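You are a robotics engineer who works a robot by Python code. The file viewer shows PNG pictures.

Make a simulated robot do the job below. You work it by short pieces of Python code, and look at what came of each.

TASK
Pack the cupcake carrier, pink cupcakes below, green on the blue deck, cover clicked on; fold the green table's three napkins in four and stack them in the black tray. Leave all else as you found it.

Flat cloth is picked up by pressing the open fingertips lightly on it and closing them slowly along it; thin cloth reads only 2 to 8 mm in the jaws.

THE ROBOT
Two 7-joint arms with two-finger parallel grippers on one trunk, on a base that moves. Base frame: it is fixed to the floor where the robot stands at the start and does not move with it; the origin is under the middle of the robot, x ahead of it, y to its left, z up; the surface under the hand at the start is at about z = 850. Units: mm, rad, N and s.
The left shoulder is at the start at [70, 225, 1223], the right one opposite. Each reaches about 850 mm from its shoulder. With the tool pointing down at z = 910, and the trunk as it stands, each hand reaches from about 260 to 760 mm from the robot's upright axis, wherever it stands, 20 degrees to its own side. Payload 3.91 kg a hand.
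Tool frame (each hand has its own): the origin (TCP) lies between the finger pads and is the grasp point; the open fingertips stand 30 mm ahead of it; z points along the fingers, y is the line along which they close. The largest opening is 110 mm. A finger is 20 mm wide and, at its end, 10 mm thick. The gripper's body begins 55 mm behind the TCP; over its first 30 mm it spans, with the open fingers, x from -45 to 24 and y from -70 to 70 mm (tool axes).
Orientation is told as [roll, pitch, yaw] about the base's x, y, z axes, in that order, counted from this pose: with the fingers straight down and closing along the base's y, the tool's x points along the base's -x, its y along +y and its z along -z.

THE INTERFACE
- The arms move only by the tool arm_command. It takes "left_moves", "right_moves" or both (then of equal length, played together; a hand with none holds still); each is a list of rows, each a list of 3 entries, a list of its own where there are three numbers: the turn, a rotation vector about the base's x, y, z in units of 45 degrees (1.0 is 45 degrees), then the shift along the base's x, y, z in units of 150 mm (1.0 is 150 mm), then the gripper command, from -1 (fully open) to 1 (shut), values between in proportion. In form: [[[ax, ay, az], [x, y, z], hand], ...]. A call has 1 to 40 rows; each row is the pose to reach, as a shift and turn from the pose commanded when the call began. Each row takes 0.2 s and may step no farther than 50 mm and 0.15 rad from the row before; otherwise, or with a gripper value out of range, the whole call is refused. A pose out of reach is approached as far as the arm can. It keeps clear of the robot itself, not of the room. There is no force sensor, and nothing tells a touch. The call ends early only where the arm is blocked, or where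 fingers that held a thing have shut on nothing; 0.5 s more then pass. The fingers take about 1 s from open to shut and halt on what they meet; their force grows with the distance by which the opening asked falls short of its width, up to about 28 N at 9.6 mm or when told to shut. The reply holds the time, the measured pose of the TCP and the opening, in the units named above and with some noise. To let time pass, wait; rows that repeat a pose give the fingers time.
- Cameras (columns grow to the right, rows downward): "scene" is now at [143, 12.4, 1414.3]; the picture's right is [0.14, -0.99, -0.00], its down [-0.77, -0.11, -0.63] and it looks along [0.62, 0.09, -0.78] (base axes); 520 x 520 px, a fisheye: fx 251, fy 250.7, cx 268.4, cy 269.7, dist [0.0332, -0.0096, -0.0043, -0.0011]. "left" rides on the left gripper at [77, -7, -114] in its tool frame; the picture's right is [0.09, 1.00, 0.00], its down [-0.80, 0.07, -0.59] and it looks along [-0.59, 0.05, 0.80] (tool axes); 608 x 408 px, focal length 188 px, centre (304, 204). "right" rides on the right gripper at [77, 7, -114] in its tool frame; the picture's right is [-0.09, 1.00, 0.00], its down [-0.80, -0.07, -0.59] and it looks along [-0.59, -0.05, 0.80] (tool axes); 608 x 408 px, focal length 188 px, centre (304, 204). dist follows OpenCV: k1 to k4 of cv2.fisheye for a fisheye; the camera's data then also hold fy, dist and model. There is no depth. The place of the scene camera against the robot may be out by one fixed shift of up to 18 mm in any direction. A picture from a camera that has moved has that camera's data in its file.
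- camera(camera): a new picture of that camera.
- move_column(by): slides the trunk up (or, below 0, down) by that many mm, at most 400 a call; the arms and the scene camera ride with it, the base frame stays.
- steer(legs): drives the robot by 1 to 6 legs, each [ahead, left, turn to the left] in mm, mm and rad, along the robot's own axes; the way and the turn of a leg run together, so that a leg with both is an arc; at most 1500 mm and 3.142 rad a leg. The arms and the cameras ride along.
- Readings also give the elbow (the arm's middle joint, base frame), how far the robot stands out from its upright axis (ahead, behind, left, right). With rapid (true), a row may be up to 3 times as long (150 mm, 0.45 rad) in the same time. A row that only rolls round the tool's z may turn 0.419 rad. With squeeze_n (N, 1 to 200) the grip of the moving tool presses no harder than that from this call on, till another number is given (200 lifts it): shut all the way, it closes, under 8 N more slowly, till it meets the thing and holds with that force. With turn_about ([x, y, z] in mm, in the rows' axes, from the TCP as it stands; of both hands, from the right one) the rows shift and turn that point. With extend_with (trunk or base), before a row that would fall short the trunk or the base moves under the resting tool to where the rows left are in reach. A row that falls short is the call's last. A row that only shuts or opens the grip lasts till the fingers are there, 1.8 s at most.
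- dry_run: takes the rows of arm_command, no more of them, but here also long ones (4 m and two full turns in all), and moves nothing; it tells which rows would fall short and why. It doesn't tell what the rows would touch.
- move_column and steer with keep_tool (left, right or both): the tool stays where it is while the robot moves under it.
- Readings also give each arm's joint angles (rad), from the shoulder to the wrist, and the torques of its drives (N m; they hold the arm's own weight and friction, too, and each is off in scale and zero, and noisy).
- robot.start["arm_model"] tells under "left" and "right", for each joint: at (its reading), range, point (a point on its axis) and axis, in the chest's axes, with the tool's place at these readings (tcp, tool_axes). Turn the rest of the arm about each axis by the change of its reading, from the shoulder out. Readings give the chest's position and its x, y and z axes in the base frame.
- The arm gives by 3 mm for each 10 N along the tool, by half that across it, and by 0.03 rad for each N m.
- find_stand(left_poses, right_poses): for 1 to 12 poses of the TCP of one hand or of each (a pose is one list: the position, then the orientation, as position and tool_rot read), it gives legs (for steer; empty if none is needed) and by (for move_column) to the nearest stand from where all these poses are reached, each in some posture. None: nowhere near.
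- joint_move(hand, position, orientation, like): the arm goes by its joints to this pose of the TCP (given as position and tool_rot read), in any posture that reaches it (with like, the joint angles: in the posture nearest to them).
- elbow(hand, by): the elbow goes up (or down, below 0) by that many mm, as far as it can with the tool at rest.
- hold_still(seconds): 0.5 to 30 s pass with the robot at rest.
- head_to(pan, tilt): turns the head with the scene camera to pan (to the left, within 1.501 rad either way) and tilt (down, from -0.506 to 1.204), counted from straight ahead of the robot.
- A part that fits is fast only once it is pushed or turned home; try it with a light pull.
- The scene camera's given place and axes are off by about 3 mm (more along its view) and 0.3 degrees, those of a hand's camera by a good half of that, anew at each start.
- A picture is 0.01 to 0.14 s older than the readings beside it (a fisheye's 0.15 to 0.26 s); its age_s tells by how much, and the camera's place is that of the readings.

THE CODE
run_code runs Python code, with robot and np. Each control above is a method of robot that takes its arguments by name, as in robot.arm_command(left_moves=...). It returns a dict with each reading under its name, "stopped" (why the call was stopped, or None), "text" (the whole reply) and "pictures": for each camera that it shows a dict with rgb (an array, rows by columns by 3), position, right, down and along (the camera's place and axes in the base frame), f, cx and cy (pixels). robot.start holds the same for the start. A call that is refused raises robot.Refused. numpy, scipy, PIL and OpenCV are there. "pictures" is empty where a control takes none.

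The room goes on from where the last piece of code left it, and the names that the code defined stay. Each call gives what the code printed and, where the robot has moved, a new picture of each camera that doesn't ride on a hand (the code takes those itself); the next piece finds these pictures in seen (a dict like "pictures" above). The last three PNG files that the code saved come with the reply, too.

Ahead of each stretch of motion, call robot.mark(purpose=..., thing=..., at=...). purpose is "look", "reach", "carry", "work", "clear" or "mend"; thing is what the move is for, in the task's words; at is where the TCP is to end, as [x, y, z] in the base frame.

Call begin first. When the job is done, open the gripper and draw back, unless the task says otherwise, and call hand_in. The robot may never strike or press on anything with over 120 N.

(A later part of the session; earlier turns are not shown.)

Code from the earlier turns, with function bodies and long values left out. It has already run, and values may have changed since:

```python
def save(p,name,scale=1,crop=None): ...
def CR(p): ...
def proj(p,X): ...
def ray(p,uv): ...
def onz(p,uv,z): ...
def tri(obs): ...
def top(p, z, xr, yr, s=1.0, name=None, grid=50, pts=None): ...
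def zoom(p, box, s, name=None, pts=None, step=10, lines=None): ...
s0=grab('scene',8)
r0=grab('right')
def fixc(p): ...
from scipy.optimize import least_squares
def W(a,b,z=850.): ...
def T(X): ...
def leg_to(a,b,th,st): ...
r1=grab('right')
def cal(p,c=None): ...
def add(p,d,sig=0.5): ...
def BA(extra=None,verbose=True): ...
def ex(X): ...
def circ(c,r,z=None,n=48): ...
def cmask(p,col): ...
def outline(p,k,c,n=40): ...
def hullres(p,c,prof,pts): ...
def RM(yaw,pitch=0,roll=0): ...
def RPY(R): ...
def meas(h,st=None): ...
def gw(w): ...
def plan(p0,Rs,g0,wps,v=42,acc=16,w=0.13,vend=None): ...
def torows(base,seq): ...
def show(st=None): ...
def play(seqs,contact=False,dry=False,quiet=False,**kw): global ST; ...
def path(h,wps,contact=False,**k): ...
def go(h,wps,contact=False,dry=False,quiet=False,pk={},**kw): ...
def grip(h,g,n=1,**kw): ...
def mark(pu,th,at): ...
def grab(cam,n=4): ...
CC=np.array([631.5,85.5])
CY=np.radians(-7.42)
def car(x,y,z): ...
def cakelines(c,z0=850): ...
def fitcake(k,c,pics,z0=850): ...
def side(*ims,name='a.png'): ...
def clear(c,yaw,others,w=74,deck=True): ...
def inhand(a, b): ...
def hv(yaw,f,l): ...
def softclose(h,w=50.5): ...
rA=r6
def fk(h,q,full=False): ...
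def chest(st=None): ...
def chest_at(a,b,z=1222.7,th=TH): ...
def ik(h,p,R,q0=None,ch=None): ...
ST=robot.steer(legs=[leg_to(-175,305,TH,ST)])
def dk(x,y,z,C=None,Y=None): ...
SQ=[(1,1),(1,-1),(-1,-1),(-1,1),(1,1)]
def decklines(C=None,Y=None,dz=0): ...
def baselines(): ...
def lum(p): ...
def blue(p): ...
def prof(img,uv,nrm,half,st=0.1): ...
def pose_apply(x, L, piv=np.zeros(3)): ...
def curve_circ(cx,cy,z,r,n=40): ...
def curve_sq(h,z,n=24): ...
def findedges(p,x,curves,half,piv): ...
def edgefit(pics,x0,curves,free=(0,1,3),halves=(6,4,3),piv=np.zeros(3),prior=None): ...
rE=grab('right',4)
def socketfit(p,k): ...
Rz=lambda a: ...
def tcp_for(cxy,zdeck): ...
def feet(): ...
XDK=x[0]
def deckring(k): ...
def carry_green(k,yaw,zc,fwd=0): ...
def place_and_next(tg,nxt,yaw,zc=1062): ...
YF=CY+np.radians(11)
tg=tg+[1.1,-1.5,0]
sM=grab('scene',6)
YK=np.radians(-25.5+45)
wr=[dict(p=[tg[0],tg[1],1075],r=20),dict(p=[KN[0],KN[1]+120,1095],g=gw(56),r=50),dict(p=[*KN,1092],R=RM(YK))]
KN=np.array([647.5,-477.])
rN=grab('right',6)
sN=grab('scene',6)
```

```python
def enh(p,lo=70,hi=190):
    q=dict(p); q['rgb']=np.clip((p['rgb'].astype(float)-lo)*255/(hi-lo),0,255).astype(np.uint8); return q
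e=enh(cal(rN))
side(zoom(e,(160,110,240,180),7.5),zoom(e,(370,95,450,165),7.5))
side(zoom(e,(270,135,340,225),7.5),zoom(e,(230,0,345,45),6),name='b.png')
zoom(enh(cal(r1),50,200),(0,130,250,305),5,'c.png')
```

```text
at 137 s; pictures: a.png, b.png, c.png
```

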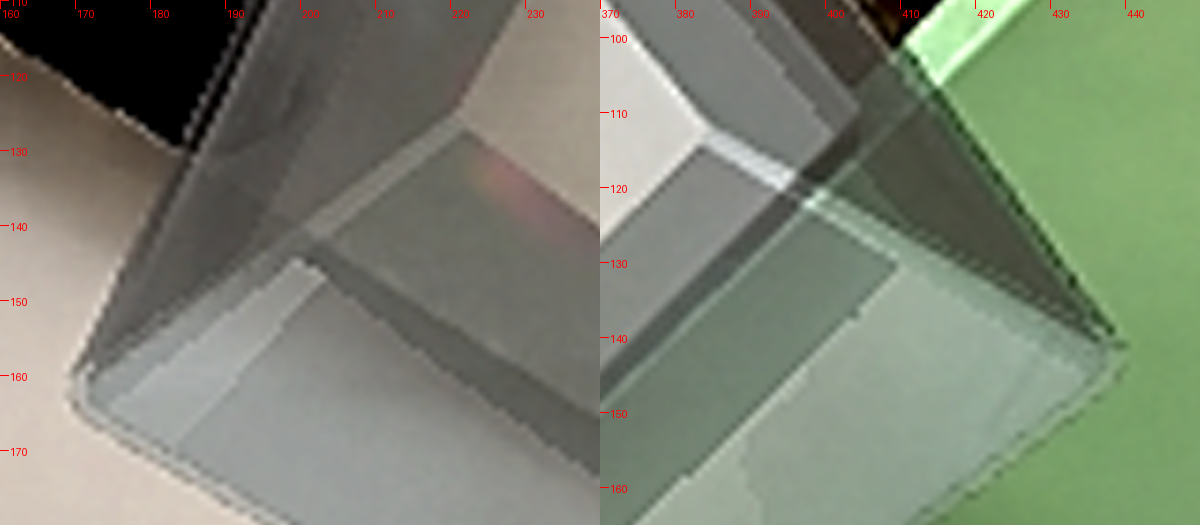

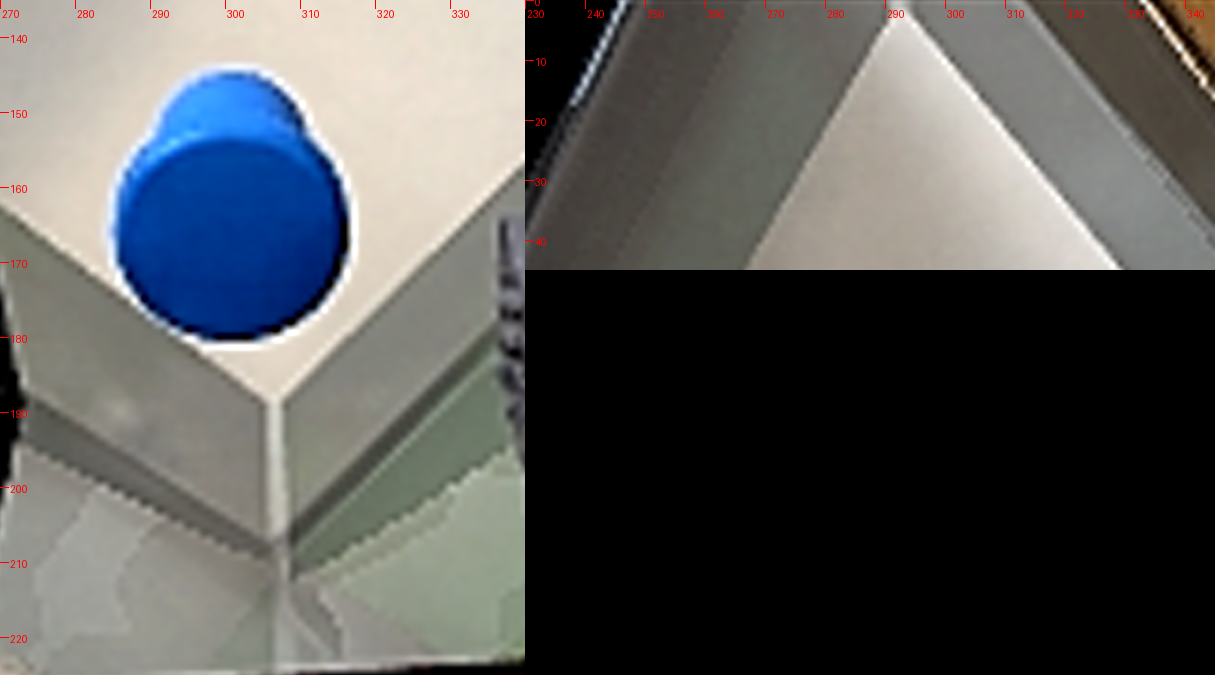

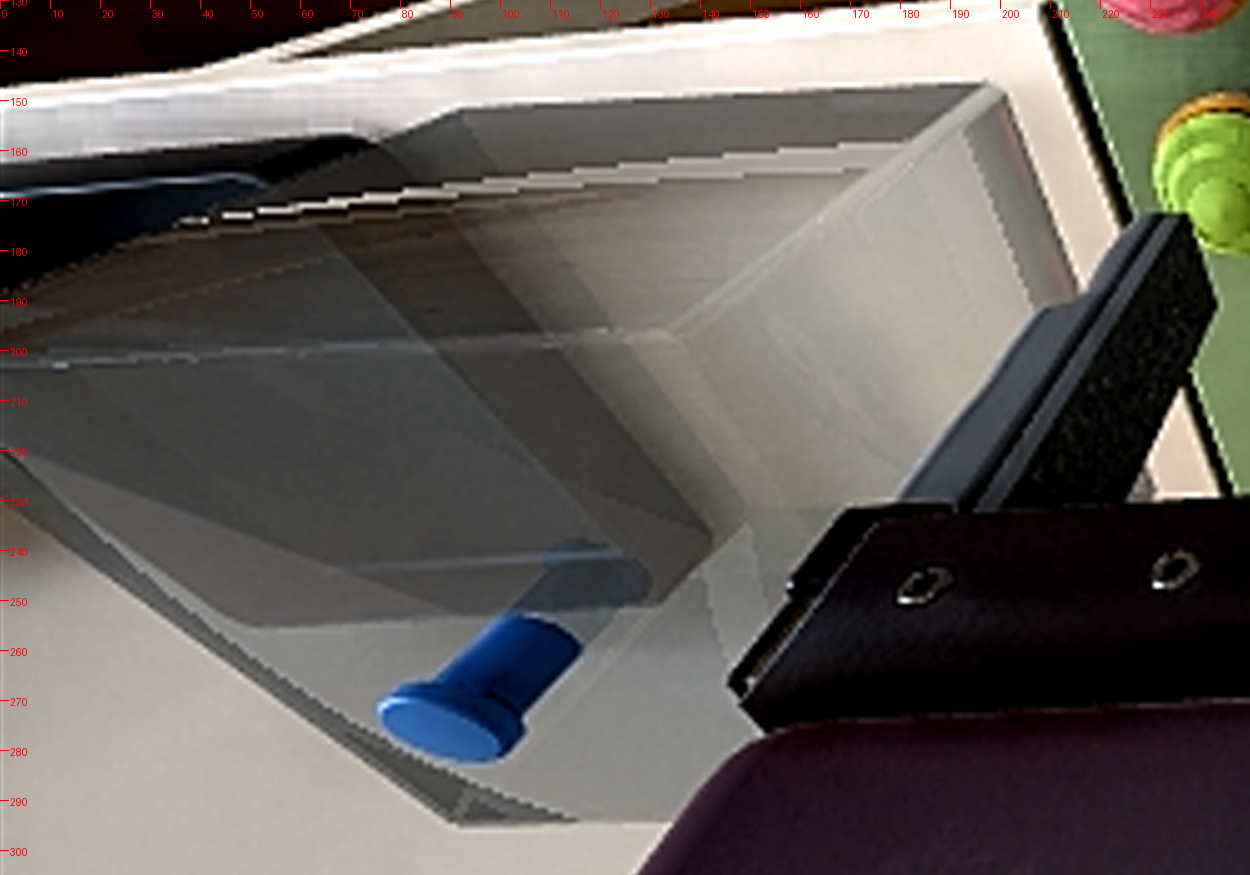

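```python
CS={'FL':(1,1),'FR':(1,-1),'NR':(-1,-1),'NL':(-1,1)}
co=[(rN,'i','FR',(221.3,126)),(rN,'i','NL',(384.3,113)),(rN,'i','FL',(306.6,189)),(rN,'i','NR',(292.7,0.5)),(rN,'t','FR',(168.3,162.3)),(rN,'t','NL',(440.5,141)),(rN,'k',0,(301,167)),
(r1,'b','NR',(92,151.7)),(r1,'b','NL',(199.5,146.5)),(r1,'t','FR',(90,295)),(r1,'t','NL',(133,196.5)),(r1,'k',0,(88.3,275.3)),(r0,'b','NR',(107.3,139.5)),(r0,'t','FR',(52,283.5)),(r0,'k',0,(90.5,279.5)),
(sM,'b','NL',(406,321.5)),(sM,'b','NR',(461.5,326.5)),(sM,'t','NR',(492.7,298)),(sM,'t','FR',(470.7,244.3)),(sM,'b','FL',(398.3,268)),(sM,'k',0,(461,257))]
def cpt(x,t,k):
    if t=='k': return np.array([x[0],x[1],x[7]])
    h=x[4] if t=='i' else x[3]; return dk(CS[k][0]*h,CS[k][1]*h,x[5] if t=='t' else x[6],x[:2],x[2])
f=lambda x: np.concatenate([(proj(cal(p),cpt(x,t,k))-uv)*(2 if p is rN else 0.5 if p is sM else 1) for p,t,k,uv in co])
o=least_squares(f,[647,-477,-0.44,102,100,1015,850,1043],loss='soft_l1'); XC=o.x; print(XC,o.fun.round(1))
# profile of the base's rim
zoom(enh(cal(rA),120,255),(265,40,325,110),14,'a.png',lines=[[car(sx*h+1,sy*h+2,z) for sx,sy in SQ] for h,z in [(106.6,850),(106.6,855),(98,865),(100.5,855)]])
zoom(cal(rE),(430,55,520,125),13,'b.png',lines=[[car(sx*h+1.5,sy*h+.5,z) for sx,sy in SQ] for h,z in [(106.6,850),(106.6,855),(98,865),(100.5,855)]])
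zoom(cal(rE),(430,55,520,125),13,'c.png')
```

```text
[ 648.4714 -478.8952   -0.4593  102.5694  102.3037 1013.954   850.6187 1043.9553] [-0.6 -1.5  0.5 -1.7  0.  -1.1 -0.2  0.3  1.5  3.2  0.   6.3 -0.3 -0.9 -0.5 -0.1  0.  -0.2  0.9 -0.3  2.1  0.2  0.8  0.1 -2.  -0.6 -1.6 -0.3 -1.4  0.8  0.8
  0.3  0.   0.2  0.1  0.1  0.3  0.   0.3  0.1  0.4 -0. ]
at 137 s; pictures: a.png, b.png, c.png
```

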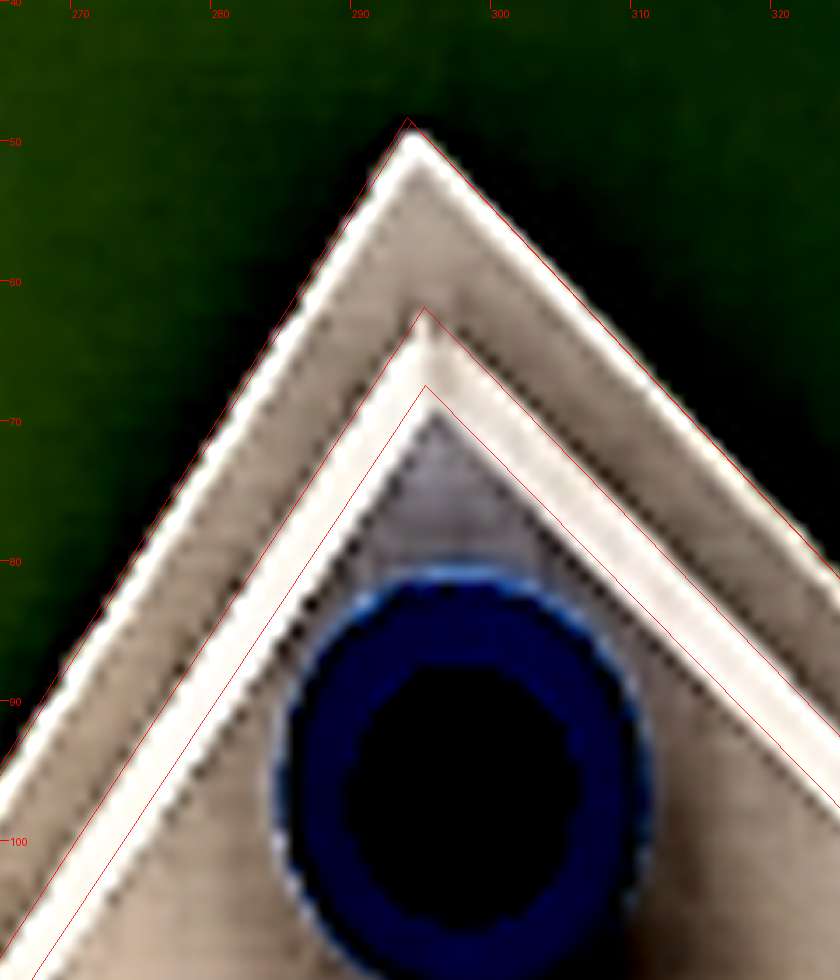

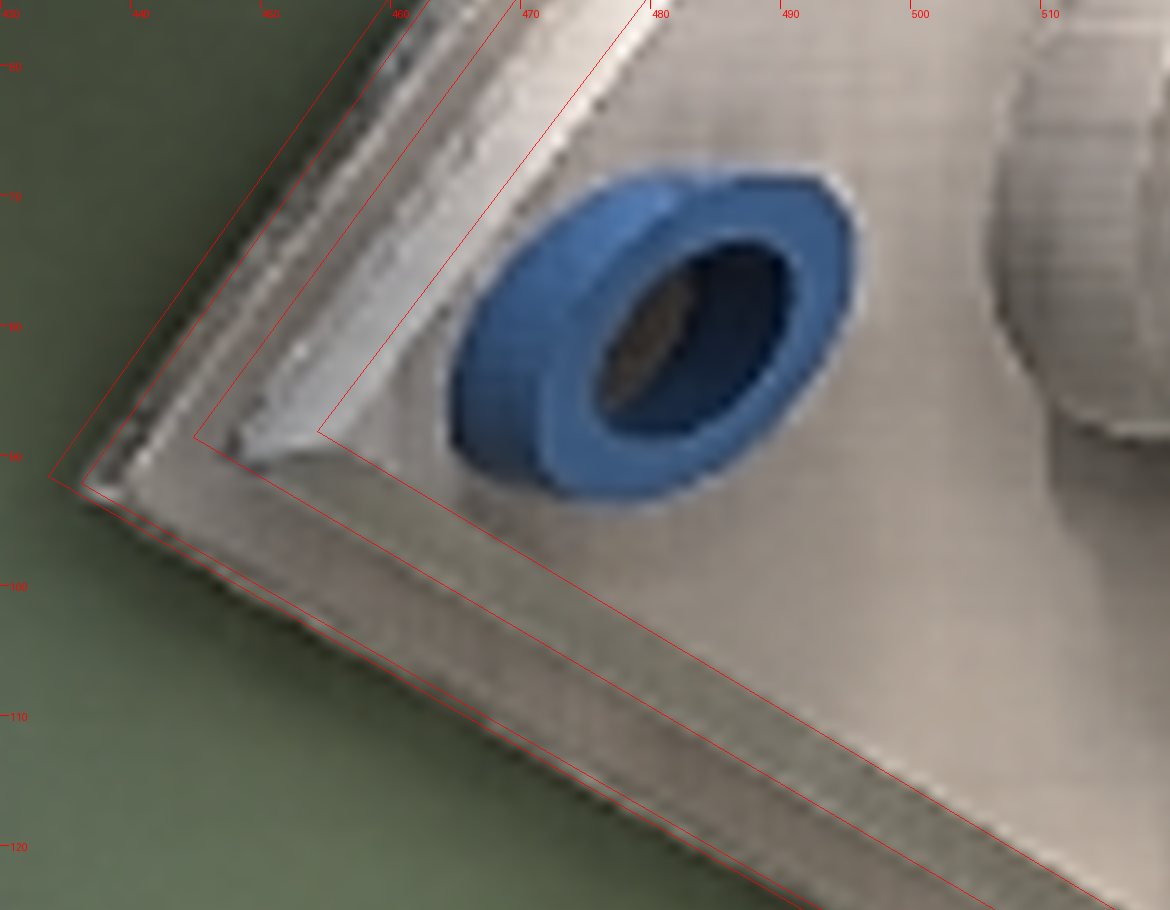

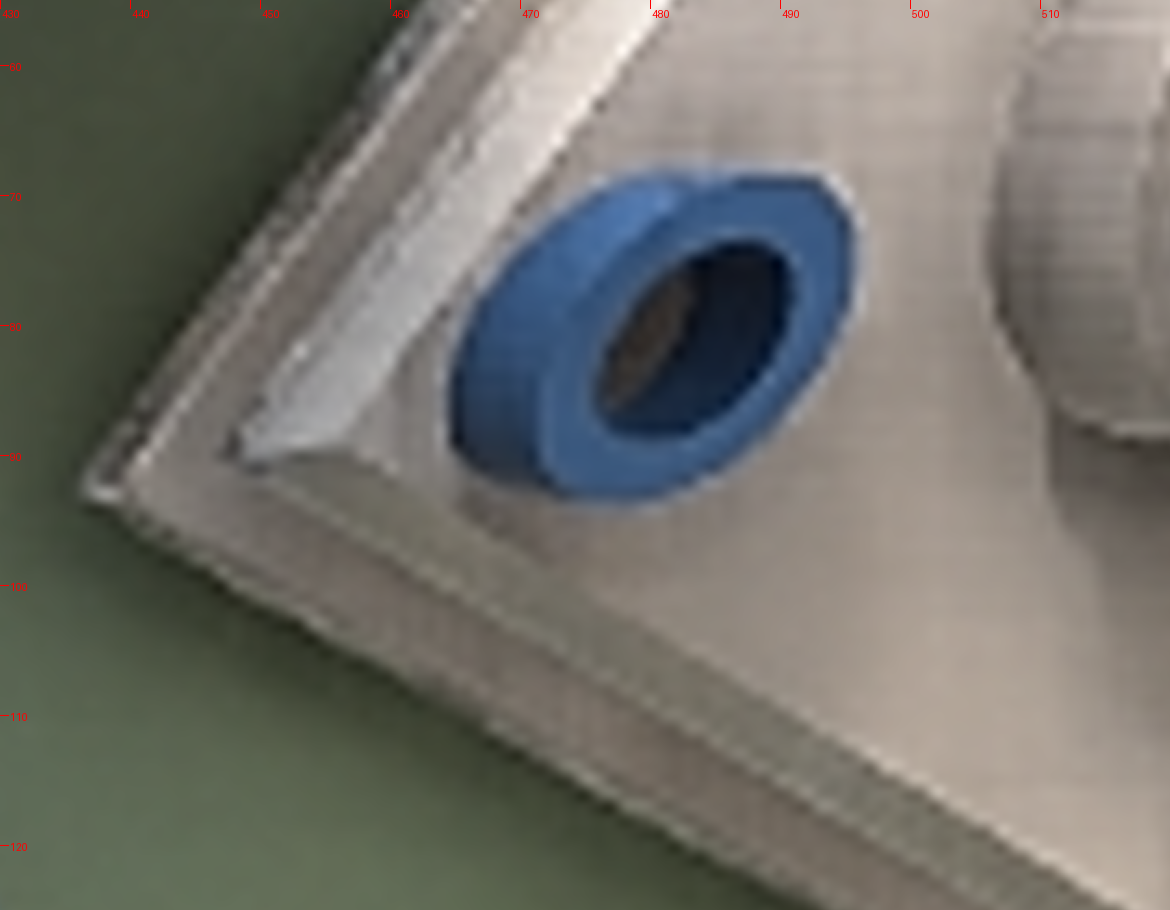

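```python
KN=np.array([648.3,-479.2])
go('right',[dict(p=[*KN,1046.3],R=RM(YK),g=gw(48),v=16)])
rO=grab('right',4)
p,_=meas('right')
kp=[circ([*KN,1044],13.5)]
grip('right',1,squeeze_n=200)
rP=grab('right',6); PH1=meas('right')
def coverlines(c,yaw,z0): return [[dk(sx*h,sy*h,z0+z,c,yaw) for sx,sy in SQ] for h,z in [(102.4,0),(102.4,163.4)]]
zoom(cal(rO),(120,0,490,240),3.3,'a.png',step=20,lines=kp+coverlines(XC[:2],XC[2],850.6))
zoom(cal(rP),(120,0,490,240),3.3,'b.png',step=20)
```

```text
left [ 870.5  250.3 1100. ] T [ 307.2  617.3 1100. ] [-0.002 -0.007 -0.536] w 74.2 q [2.337, 0.899, -2.276, 1.761, -1.412, 0.421, 2.197]
right [ 647.6 -478.3 1045.6] T [ 406.5 -138.2 1045.6] [-0.002  0.     0.34 ] w 48.2 q [2.056, 0.703, -2.463, 1.028, -1.265, 0.593, 1.058]
t 138.2 stopped None
left [ 870.5  250.  1099.9] T [ 307.3  617.  1099.9] [-0.002 -0.007 -0.536] w 74.2 q [2.337, 0.899, -2.276, 1.761, -1.412, 0.421, 2.197]
right [ 647.9 -478.4 1046.3] T [ 406.8 -138.1 1046.3] [-0.002  0.     0.34 ] w 29.0 q [2.056, 0.702, -2.463, 1.026, -1.267, 0.597, 1.056]
t 139.1 stopped None
at 139 s; pictures: scene, a.png, b.png
```

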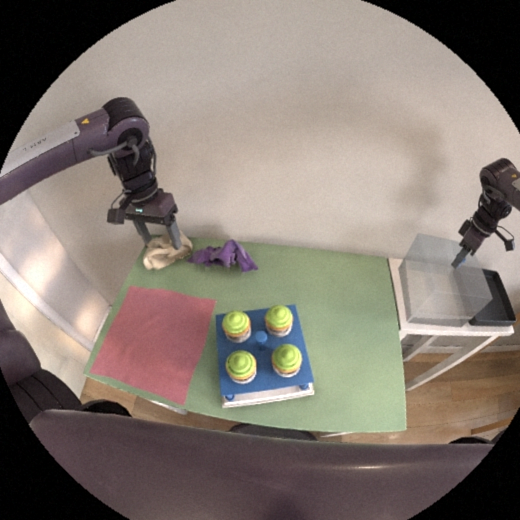

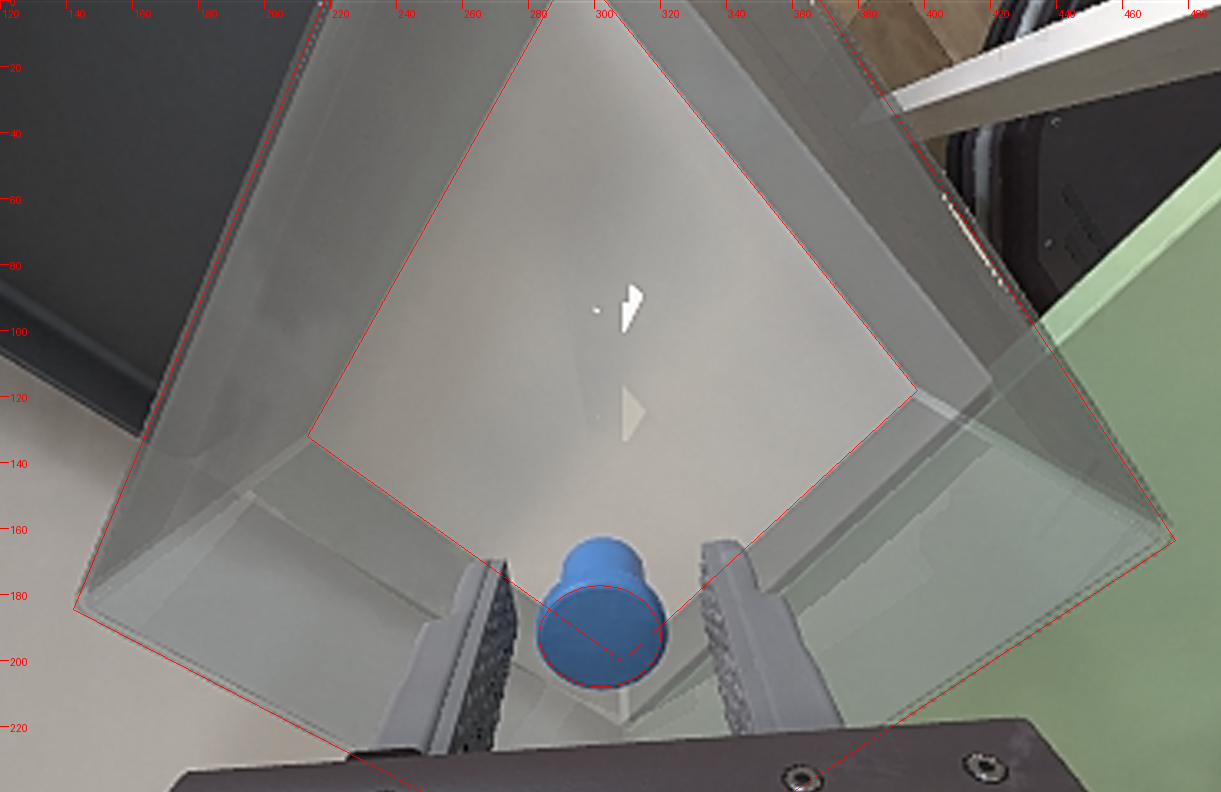

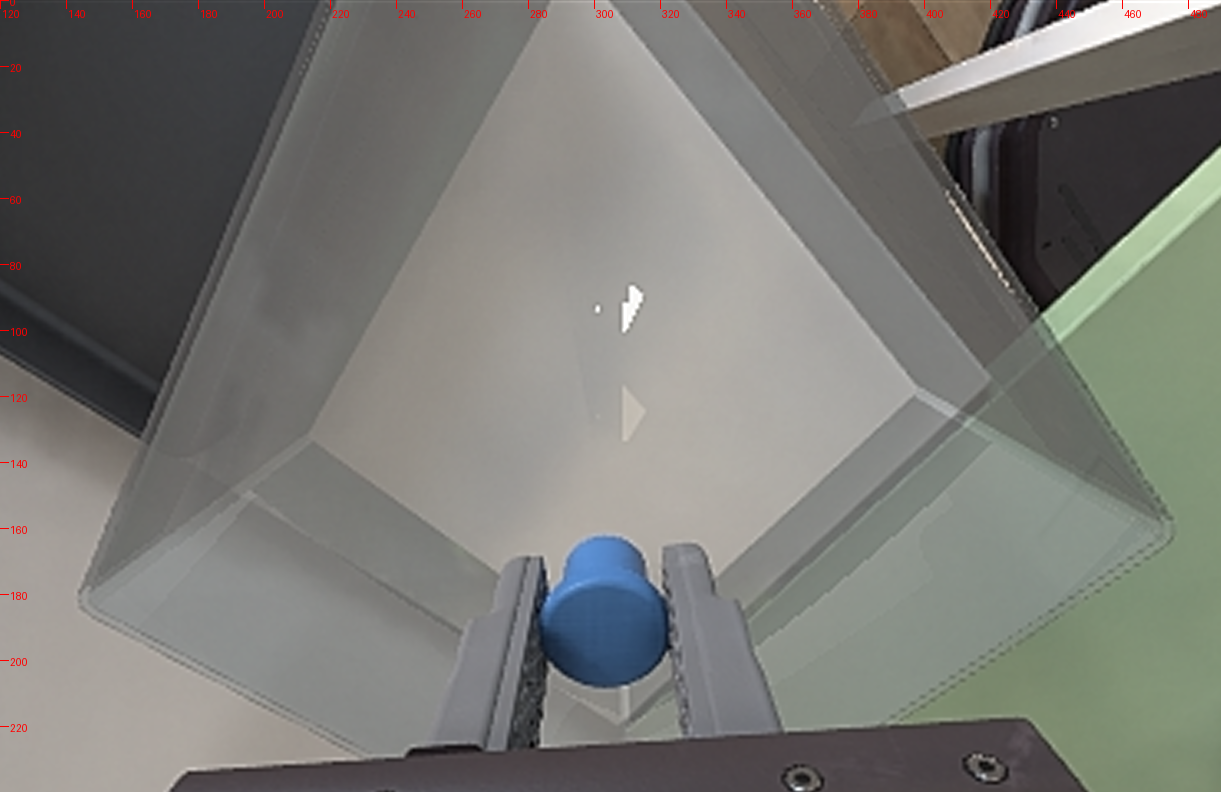

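```python
p1,Rh1=PH1
dyc=CY-XC[2]; Rtc=Rz(dyc)@Rh1; dCc=np.array([648.3,-478.6,850.6])-p1
def tcp_cov(cxy,zb): return np.array([cxy[0],cxy[1],zb])-Rz(dyc)@dCc
CT=CC+[0.7,1.4]
tg=tcp_cov(CT,950)
wp=[dict(p=p1+[0,0,35],r=17),dict(p=W(320,20,1150),r=80),dict(p=W(215,130,1226),R=Rz(dyc*0.8)@Rh1,r=50),dict(p=[tg[0],tg[1],1226],R=Rtc,r=14),dict(p=tg,v=18)]
r=go('right',wp+[dict(p=tcp_cov(CT,850))],dry=True)
if 'every row' in r['text']:
    mark('carry','cover',tcp_cov(CT,859))
    go('right',wp,pk=dict(v=34,acc=9))
print(tg,RPY(Rtc))
rQ=grab('right',6); lQ=grab('left',4); sQ=grab('scene',6)
def cov_now(hs=(102.4,),zs=(0,163.4)):
    p,R=meas('right'); return [p+(np.array([dk(sx*h,sy*h,850.6+z,[648.3,-478.6],XC[2]) for sx,sy in SQ])-p1)@(R@Rh1.T).T for h in hs for z in zs]
zoom(cal(rQ),(120,0,490,240),3.3,'a.png',step=20,lines=cov_now())
zoom(cal(lQ),(0,0,260,200),4.5,'b.png',step=20,lines=cov_now())
```

```text
28 rows; every row is in reach
left [ 871.   251.5 1099.5] T [ 307.1  618.6 1099.5] [-0.003 -0.007 -0.536] w 74.2 q [2.332, 0.894, -2.274, 1.759, -1.408, 0.421, 2.199]
right [ 631.6   86.8 1145.9] T [ 157.6  369.4 1145.9] [-0.003  0.004  0.67 ] w 29.0 q [2.395, 0.073, -1.801, 1.92, -1.101, 0.705, 2.396]
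t 146.0 stopped None
[ 631.7568   86.9597 1145.7   ] [-0.002   0.      0.6698]
at 146 s; pictures: scene, a.png, b.png
```

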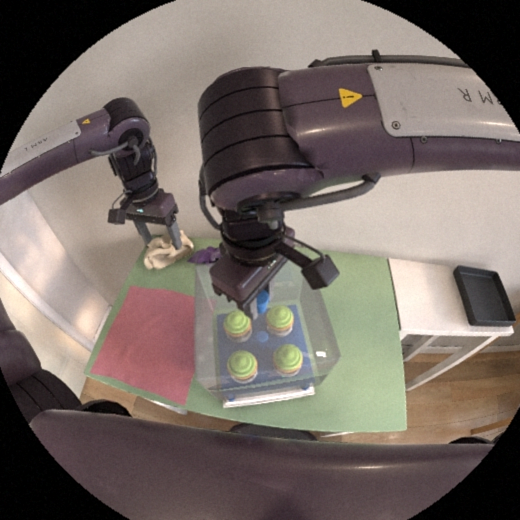

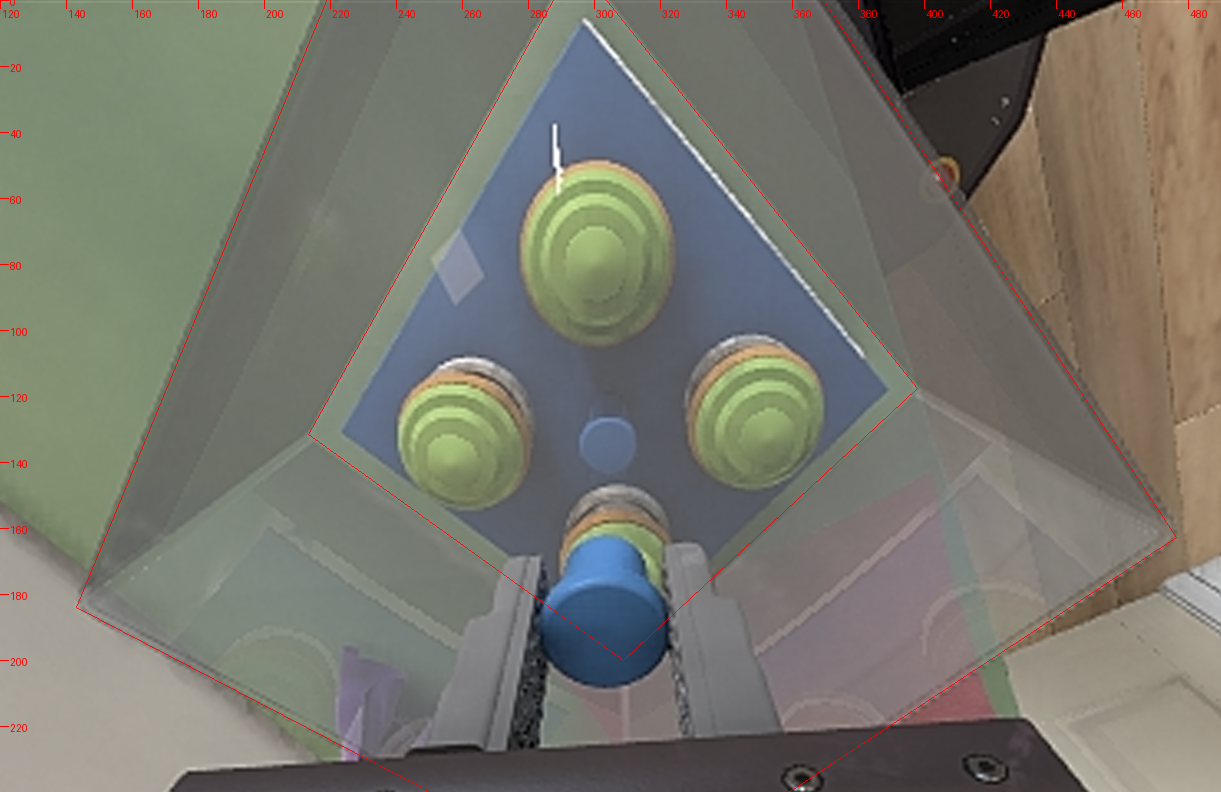

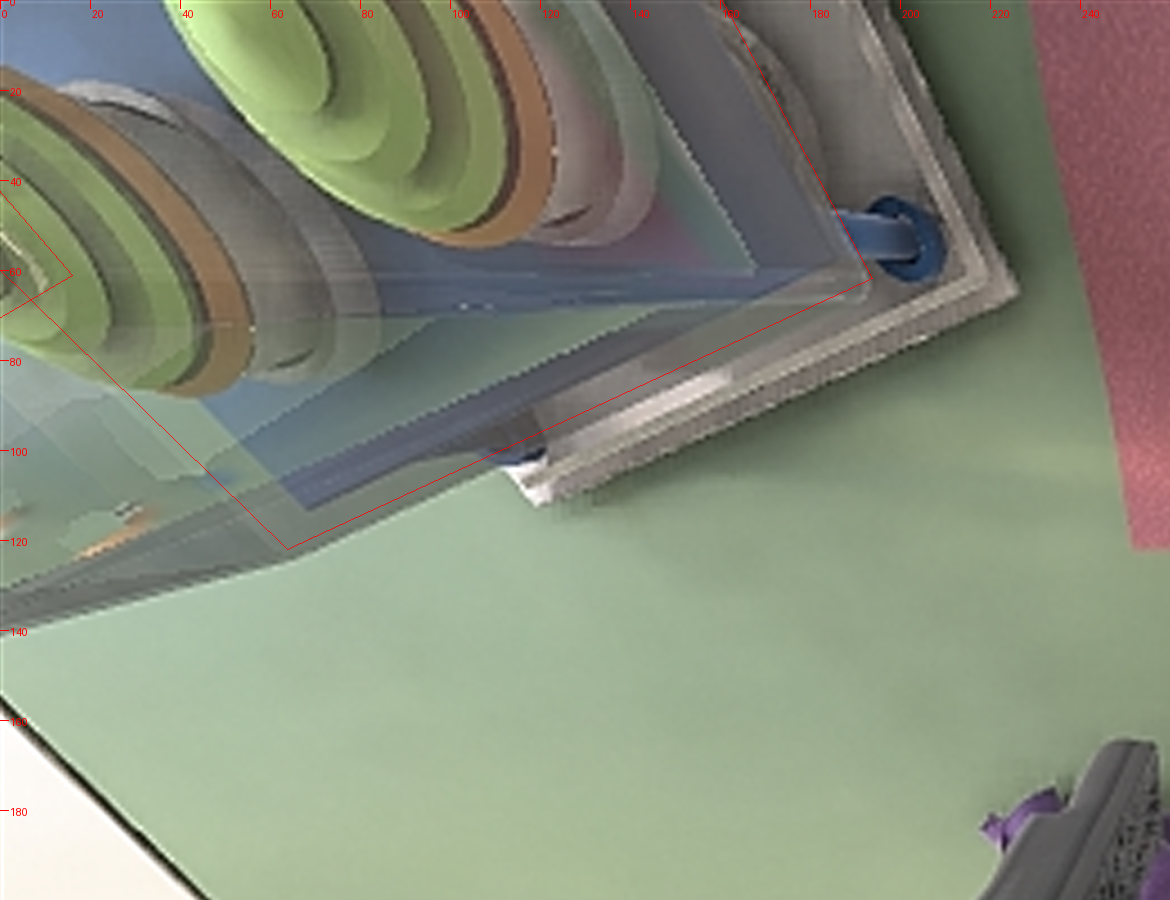

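```python
def tocar(X):
    d=np.array(X)[:2]-CC; return np.array([d@[np.cos(CY),np.sin(CY)],d@[-np.sin(CY),np.cos(CY)]]).round(1)
q=cal(rQ)
print('cover in',tocar(onz(q,(214.7,132.7),950)),tocar(onz(q,(397.7,118),950)),'deck',tocar(onz(q,(223.2,130.8),940.3)),tocar(onz(q,(389,118),940.3)),tocar(onz(q,(296.5,6),940.3)))
q=cal(lQ); print('left: cover out',tocar(onz(q,(192.5,66),950)),tocar(onz(q,(64.5,124.7),950)),'flange',tocar(onz(q,(226.2,65),855)),tocar(onz(q,(119.5,112.3),855)))
tg=tcp_cov(CT,871)
go('right',[dict(p=tg,R=Rtc,v=14)],pk=dict(acc=7))
rR=grab('right',6); lR=grab('left',4); sR=grab('scene',8)
zoom(cal(lR),(90,0,240,130),7,'a.png',step=20)
zoom(cal(sR),(205,290,335,415),7,'b.png',step=20)
zoom(cal(rR),(120,0,490,240),3.3,'c.png',step=20,lines=cov_now())
```

```text
cover in [102.8 -99.7] [-101.9  102.7] deck [ 95.7 -92.1] [-94.3  97. ] [-94.3 -92.5]
left: cover out [105.   99.3] [ 105. -105.] flange [106.9 105.6] [ 107.1 -108.9]
left [ 871.   251.6 1099.6] T [ 307.1  618.7 1099.6] [-0.003 -0.007 -0.536] w 74.2 q [2.334, 0.895, -2.274, 1.759, -1.41, 0.421, 2.199]
right [ 632.    87.2 1066.1] T [ 157.8  369.9 1066.1] [ 0.002 -0.002  0.67 ] w 29.0 q [2.227, 0.024, -1.887, 1.96, -1.035, 0.49, 2.44]
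t 148.2 stopped None
at 148 s; pictures: scene, a.png, b.png, c.png
```

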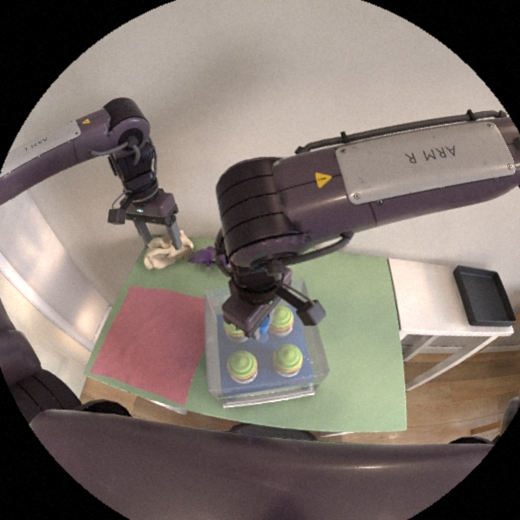

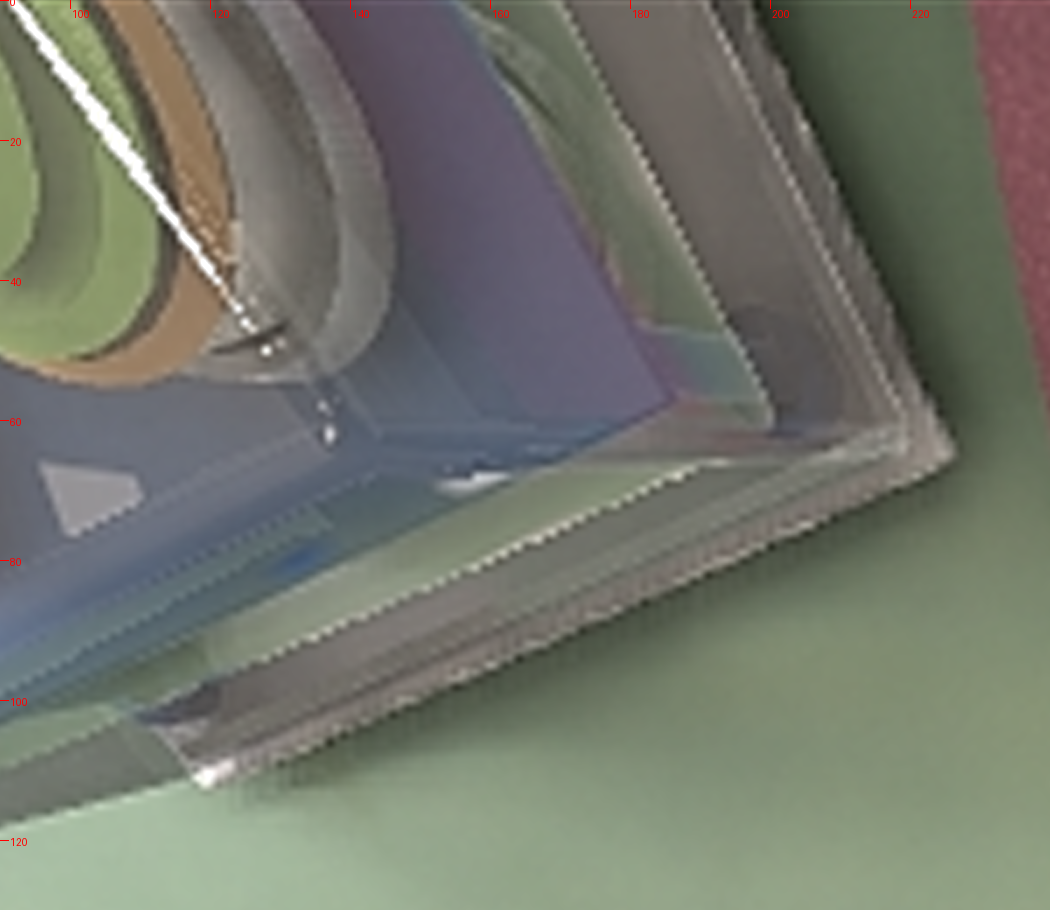

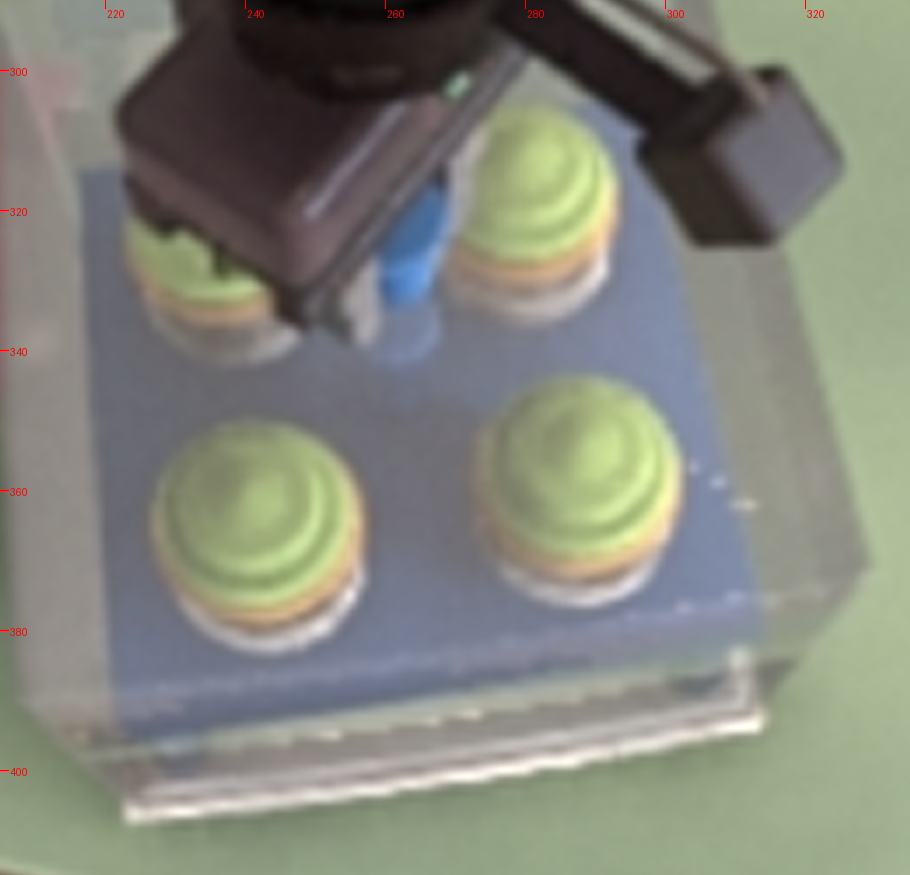

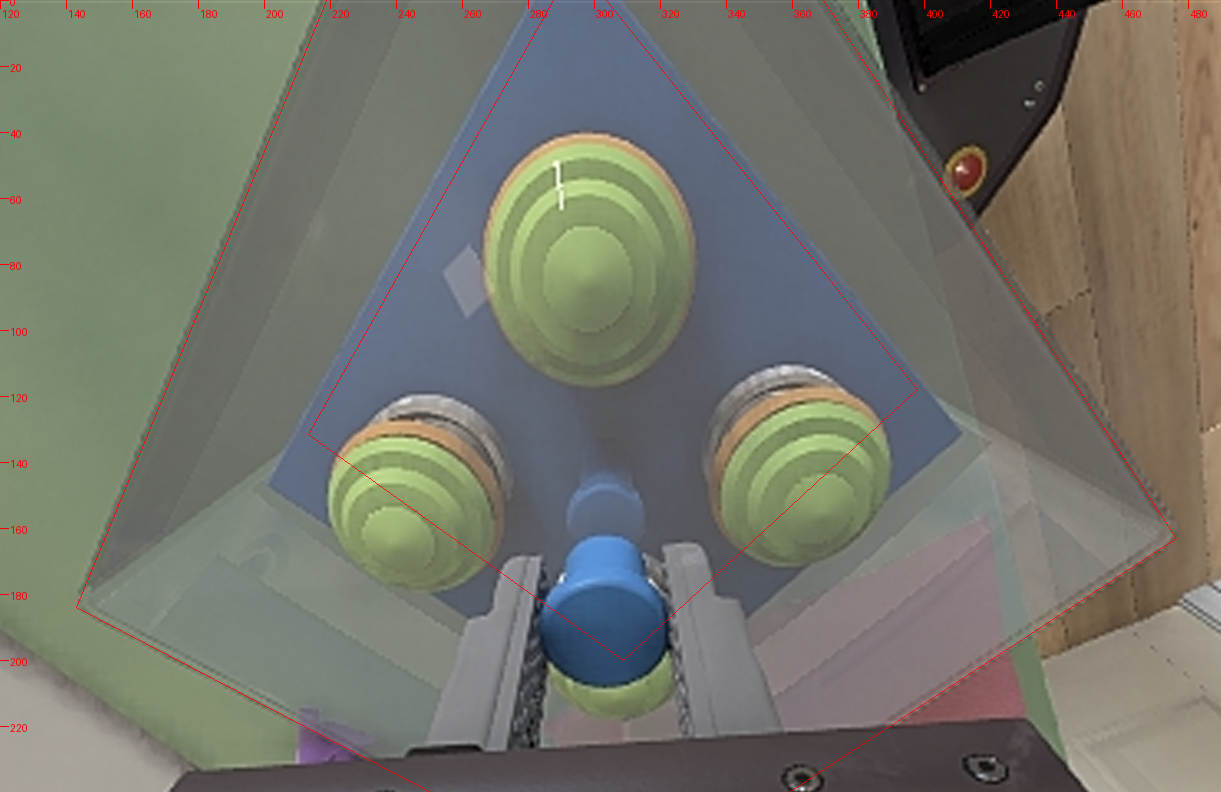

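```python
q=cal(lR); print('left: cover out',tocar(onz(q,(219.7,63.8),870.5)),tocar(onz(q,(117.3,110.8),870.5)),'flange',tocar(onz(q,(226.4,65),855)),tocar(onz(q,(119.5,112.5),855)))
def wrench(h,tau0,st=None):
    st=st or ST; p,R,pts,axs=fk(h,st[h+'_joint angles'],True)
    J=np.concatenate([np.cross(axs,(p-pts)/1000),axs],1); d=np.array(st[h+'_joint torques'])-tau0
    F=np.linalg.lstsq(J[:,:3],d,rcond=None)[0]; return (chest(st)[1]@F).round(1)
tau0=np.array(ST['right_joint torques'])
tg=tcp_cov(CT,859)
mark('work','cover',tg)
go('right',[dict(p=tg,R=Rtc,v=4)],quiet=True); print(tg,ST['right_position'],ST['right_tool_rot'],wrench('right',tau0))
for d in (5,10):
    go('right',[dict(p=tg-[0,0,d],v=3)],contact=True,quiet=True); print(d,ST['right_position'],ST['right_tool_rot'],wrench('right',tau0),ST['right_gripper_width'])
rS=grab('right',4); lS=grab('left',4)
zoom(cal(lS),(90,0,240,130),7,'a.png',step=20)
side(zoom(cal(rR),(260,140,350,230),6),zoom(cal(rS),(260,140,350,230),6),name='b.png')
```

```text
left: cover out [104.2 102.4] [105.7 -96. ] flange [107. 106.] [ 107.3 -109. ]
[ 631.7568   86.9597 1054.7   ] [631.4, 87.1, 1056.1] [-0.002, -0.005, 0.67] [-1.3 -1.1 -2.1]
5 [632.0, 87.5, 1055.7] [-0.002, -0.007, 0.67] [ -3.   -0.3 -13.1] 29.0
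10 [632.1, 87.7, 1055.5] [-0.003, -0.011, 0.67] [ -0.7   0.8 -26. ] 29.0
at 150 s; pictures: scene, a.png, b.png
```

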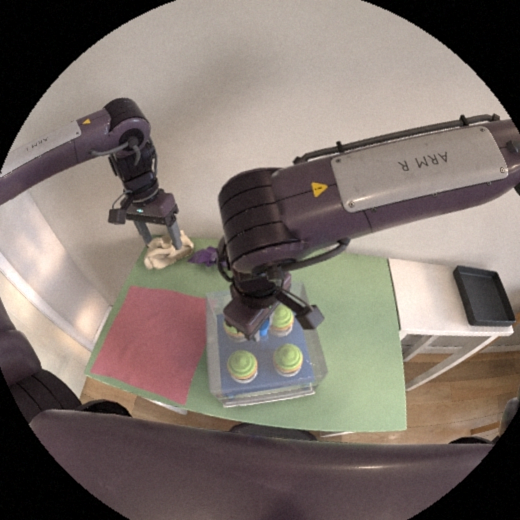

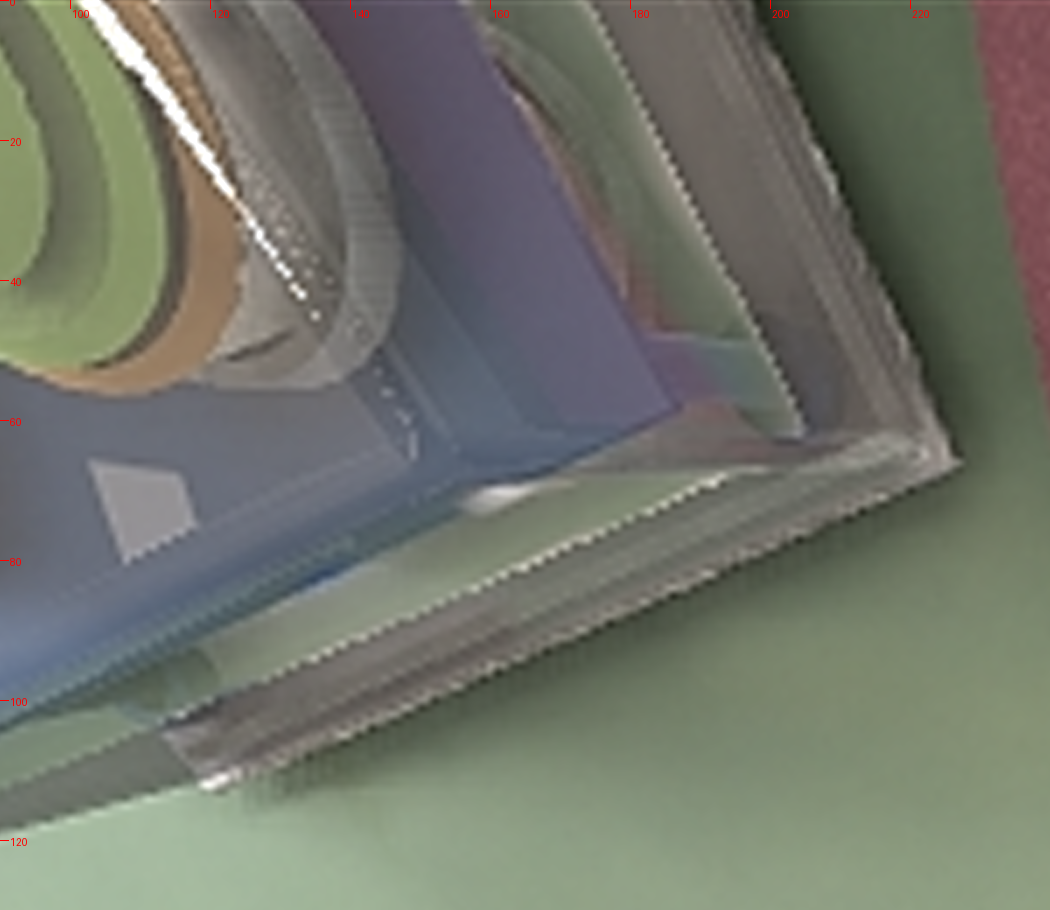

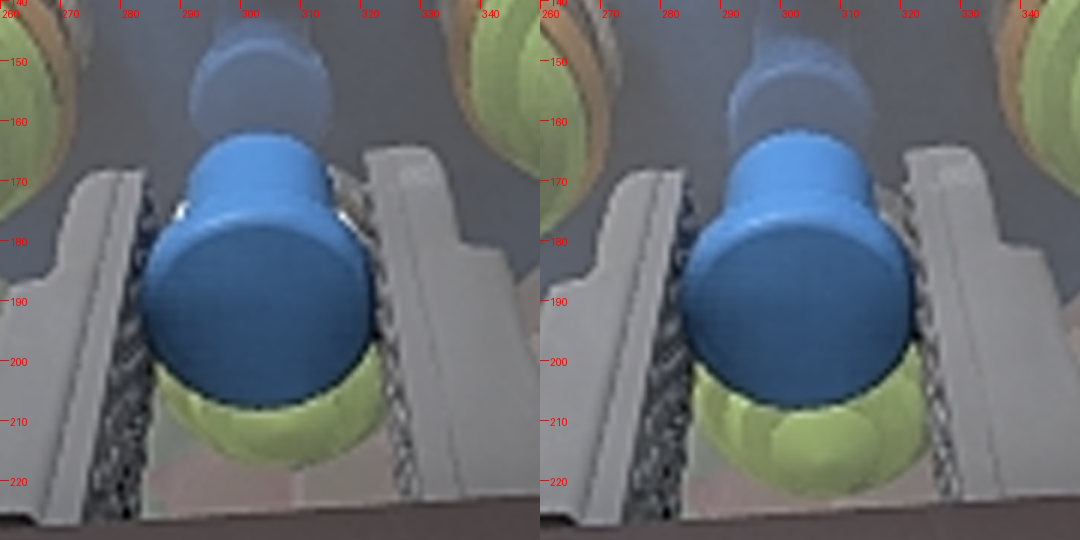

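```python
for d in (14,17.5):
    z0=ST['right_position'][2]
    go('right',[dict(p=tg-[0,0,d],v=3)],contact=True,quiet=True); print(d,ST['right_position'],ST['right_tool_rot'],wrench('right',tau0),ST['right_gripper_width'])
    if z0-ST['right_position'][2]>1.5: break
rT=grab('right',4); lT=grab('left',4)
side(zoom(cal(lS),(140,20,240,110),6),zoom(cal(lT),(140,20,240,110),6))
side(zoom(cal(rS),(260,140,350,230),6),zoom(cal(rT),(260,140,350,230),6),name='b.png')
```

```text
14 [632.4, 87.9, 1054.5] [-0.005, -0.014, 0.67] [ -0.3   0.3 -32.3] 29.0
17.5 [632.5, 87.9, 1052.6] [-0.004, -0.014, 0.667] [  0.7   0.6 -36.9] 29.4
at 152 s; pictures: scene, a.png, b.png
```

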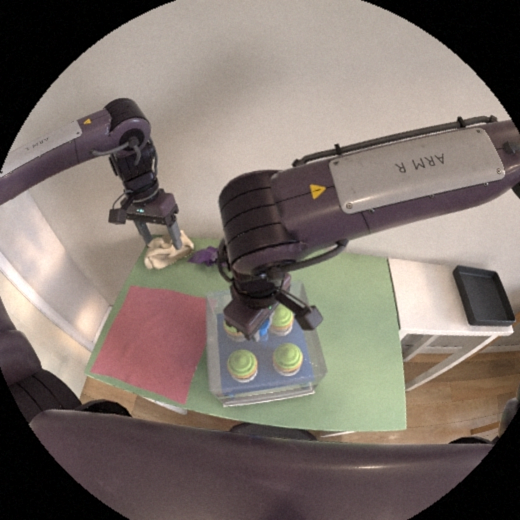

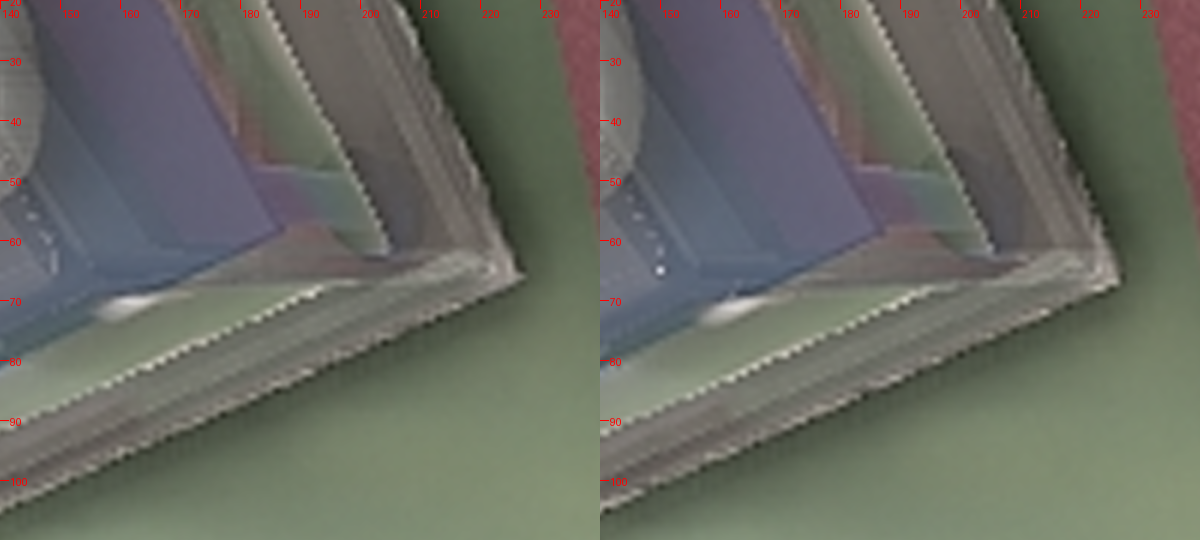

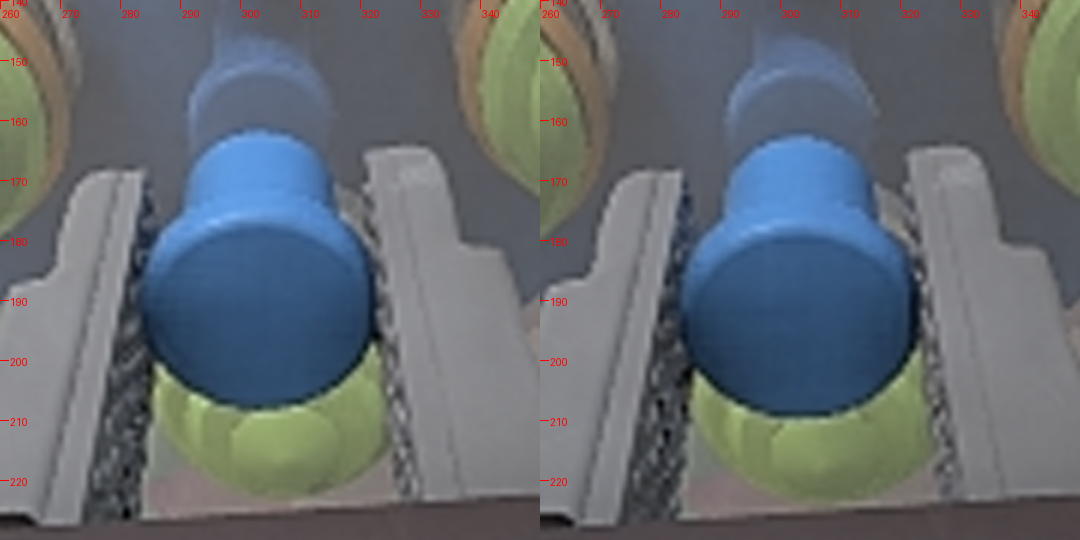

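```python
go('right',[dict(p=tg-[0,0,21],v=3)],contact=True,quiet=True); print(21,ST['right_position'],ST['right_tool_rot'],wrench('right',tau0),ST['right_gripper_width'])
zs=ST['right_position'][2]
lU=grab('left',4); rU=grab('right',4)
pp=np.array([tg[0],tg[1],zs+3.0])
go('right',[dict(p=pp,v=6)],contact=True,quiet=True); print('pull',pp,ST['right_position'],ST['right_tool_rot'],wrench('right',tau0),ST['right_gripper_width'])
lV=grab('left',4); rV=grab('right',4)
side(zoom(cal(lU),(140,20,240,110),6),zoom(cal(lV),(140,20,240,110),6))
side(zoom(cal(rU),(260,140,350,230),6),zoom(cal(rV),(260,140,350,230),6),name='b.png')
for q in (rR,rS,rT,rU,rV): print(edgefit([q],[*XDK[:3],XDK[3],0,0],[(curve_sq(94.5,0),'down')],free=(0,1,2,3))[0], q['position'])
```

```text
21 [632.5, 87.9, 1052.5] [-0.002, -0.014, 0.667] [  1.2   1.8 -44.1] 29.4
pull [ 631.7568   86.9597 1055.5   ] [631.0, 86.1, 1053.0] [-0.004, -0.005, 0.672] [-1.9 -1.  12.5] 29.0
[631.3976  87.0407 939.6296  -0.1283   0.       0.    ] [ 567.3   44.3 1180.5]
[631.4169  87.3403 939.9451  -0.1284   0.       0.    ] [ 566.3   44.7 1169.3]
[631.3257  87.2286 940.2153  -0.1292   0.       0.    ] [ 566.3   44.8 1166.2]
[631.5309  87.4125 941.2329  -0.1298   0.       0.    ] [ 566.5   44.7 1166.1]
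[630.3725  85.5171 944.3929  -0.1231   0.       0.    ] [ 565.8   43.5 1167.2]
at 154 s; pictures: scene, a.png, b.png
```

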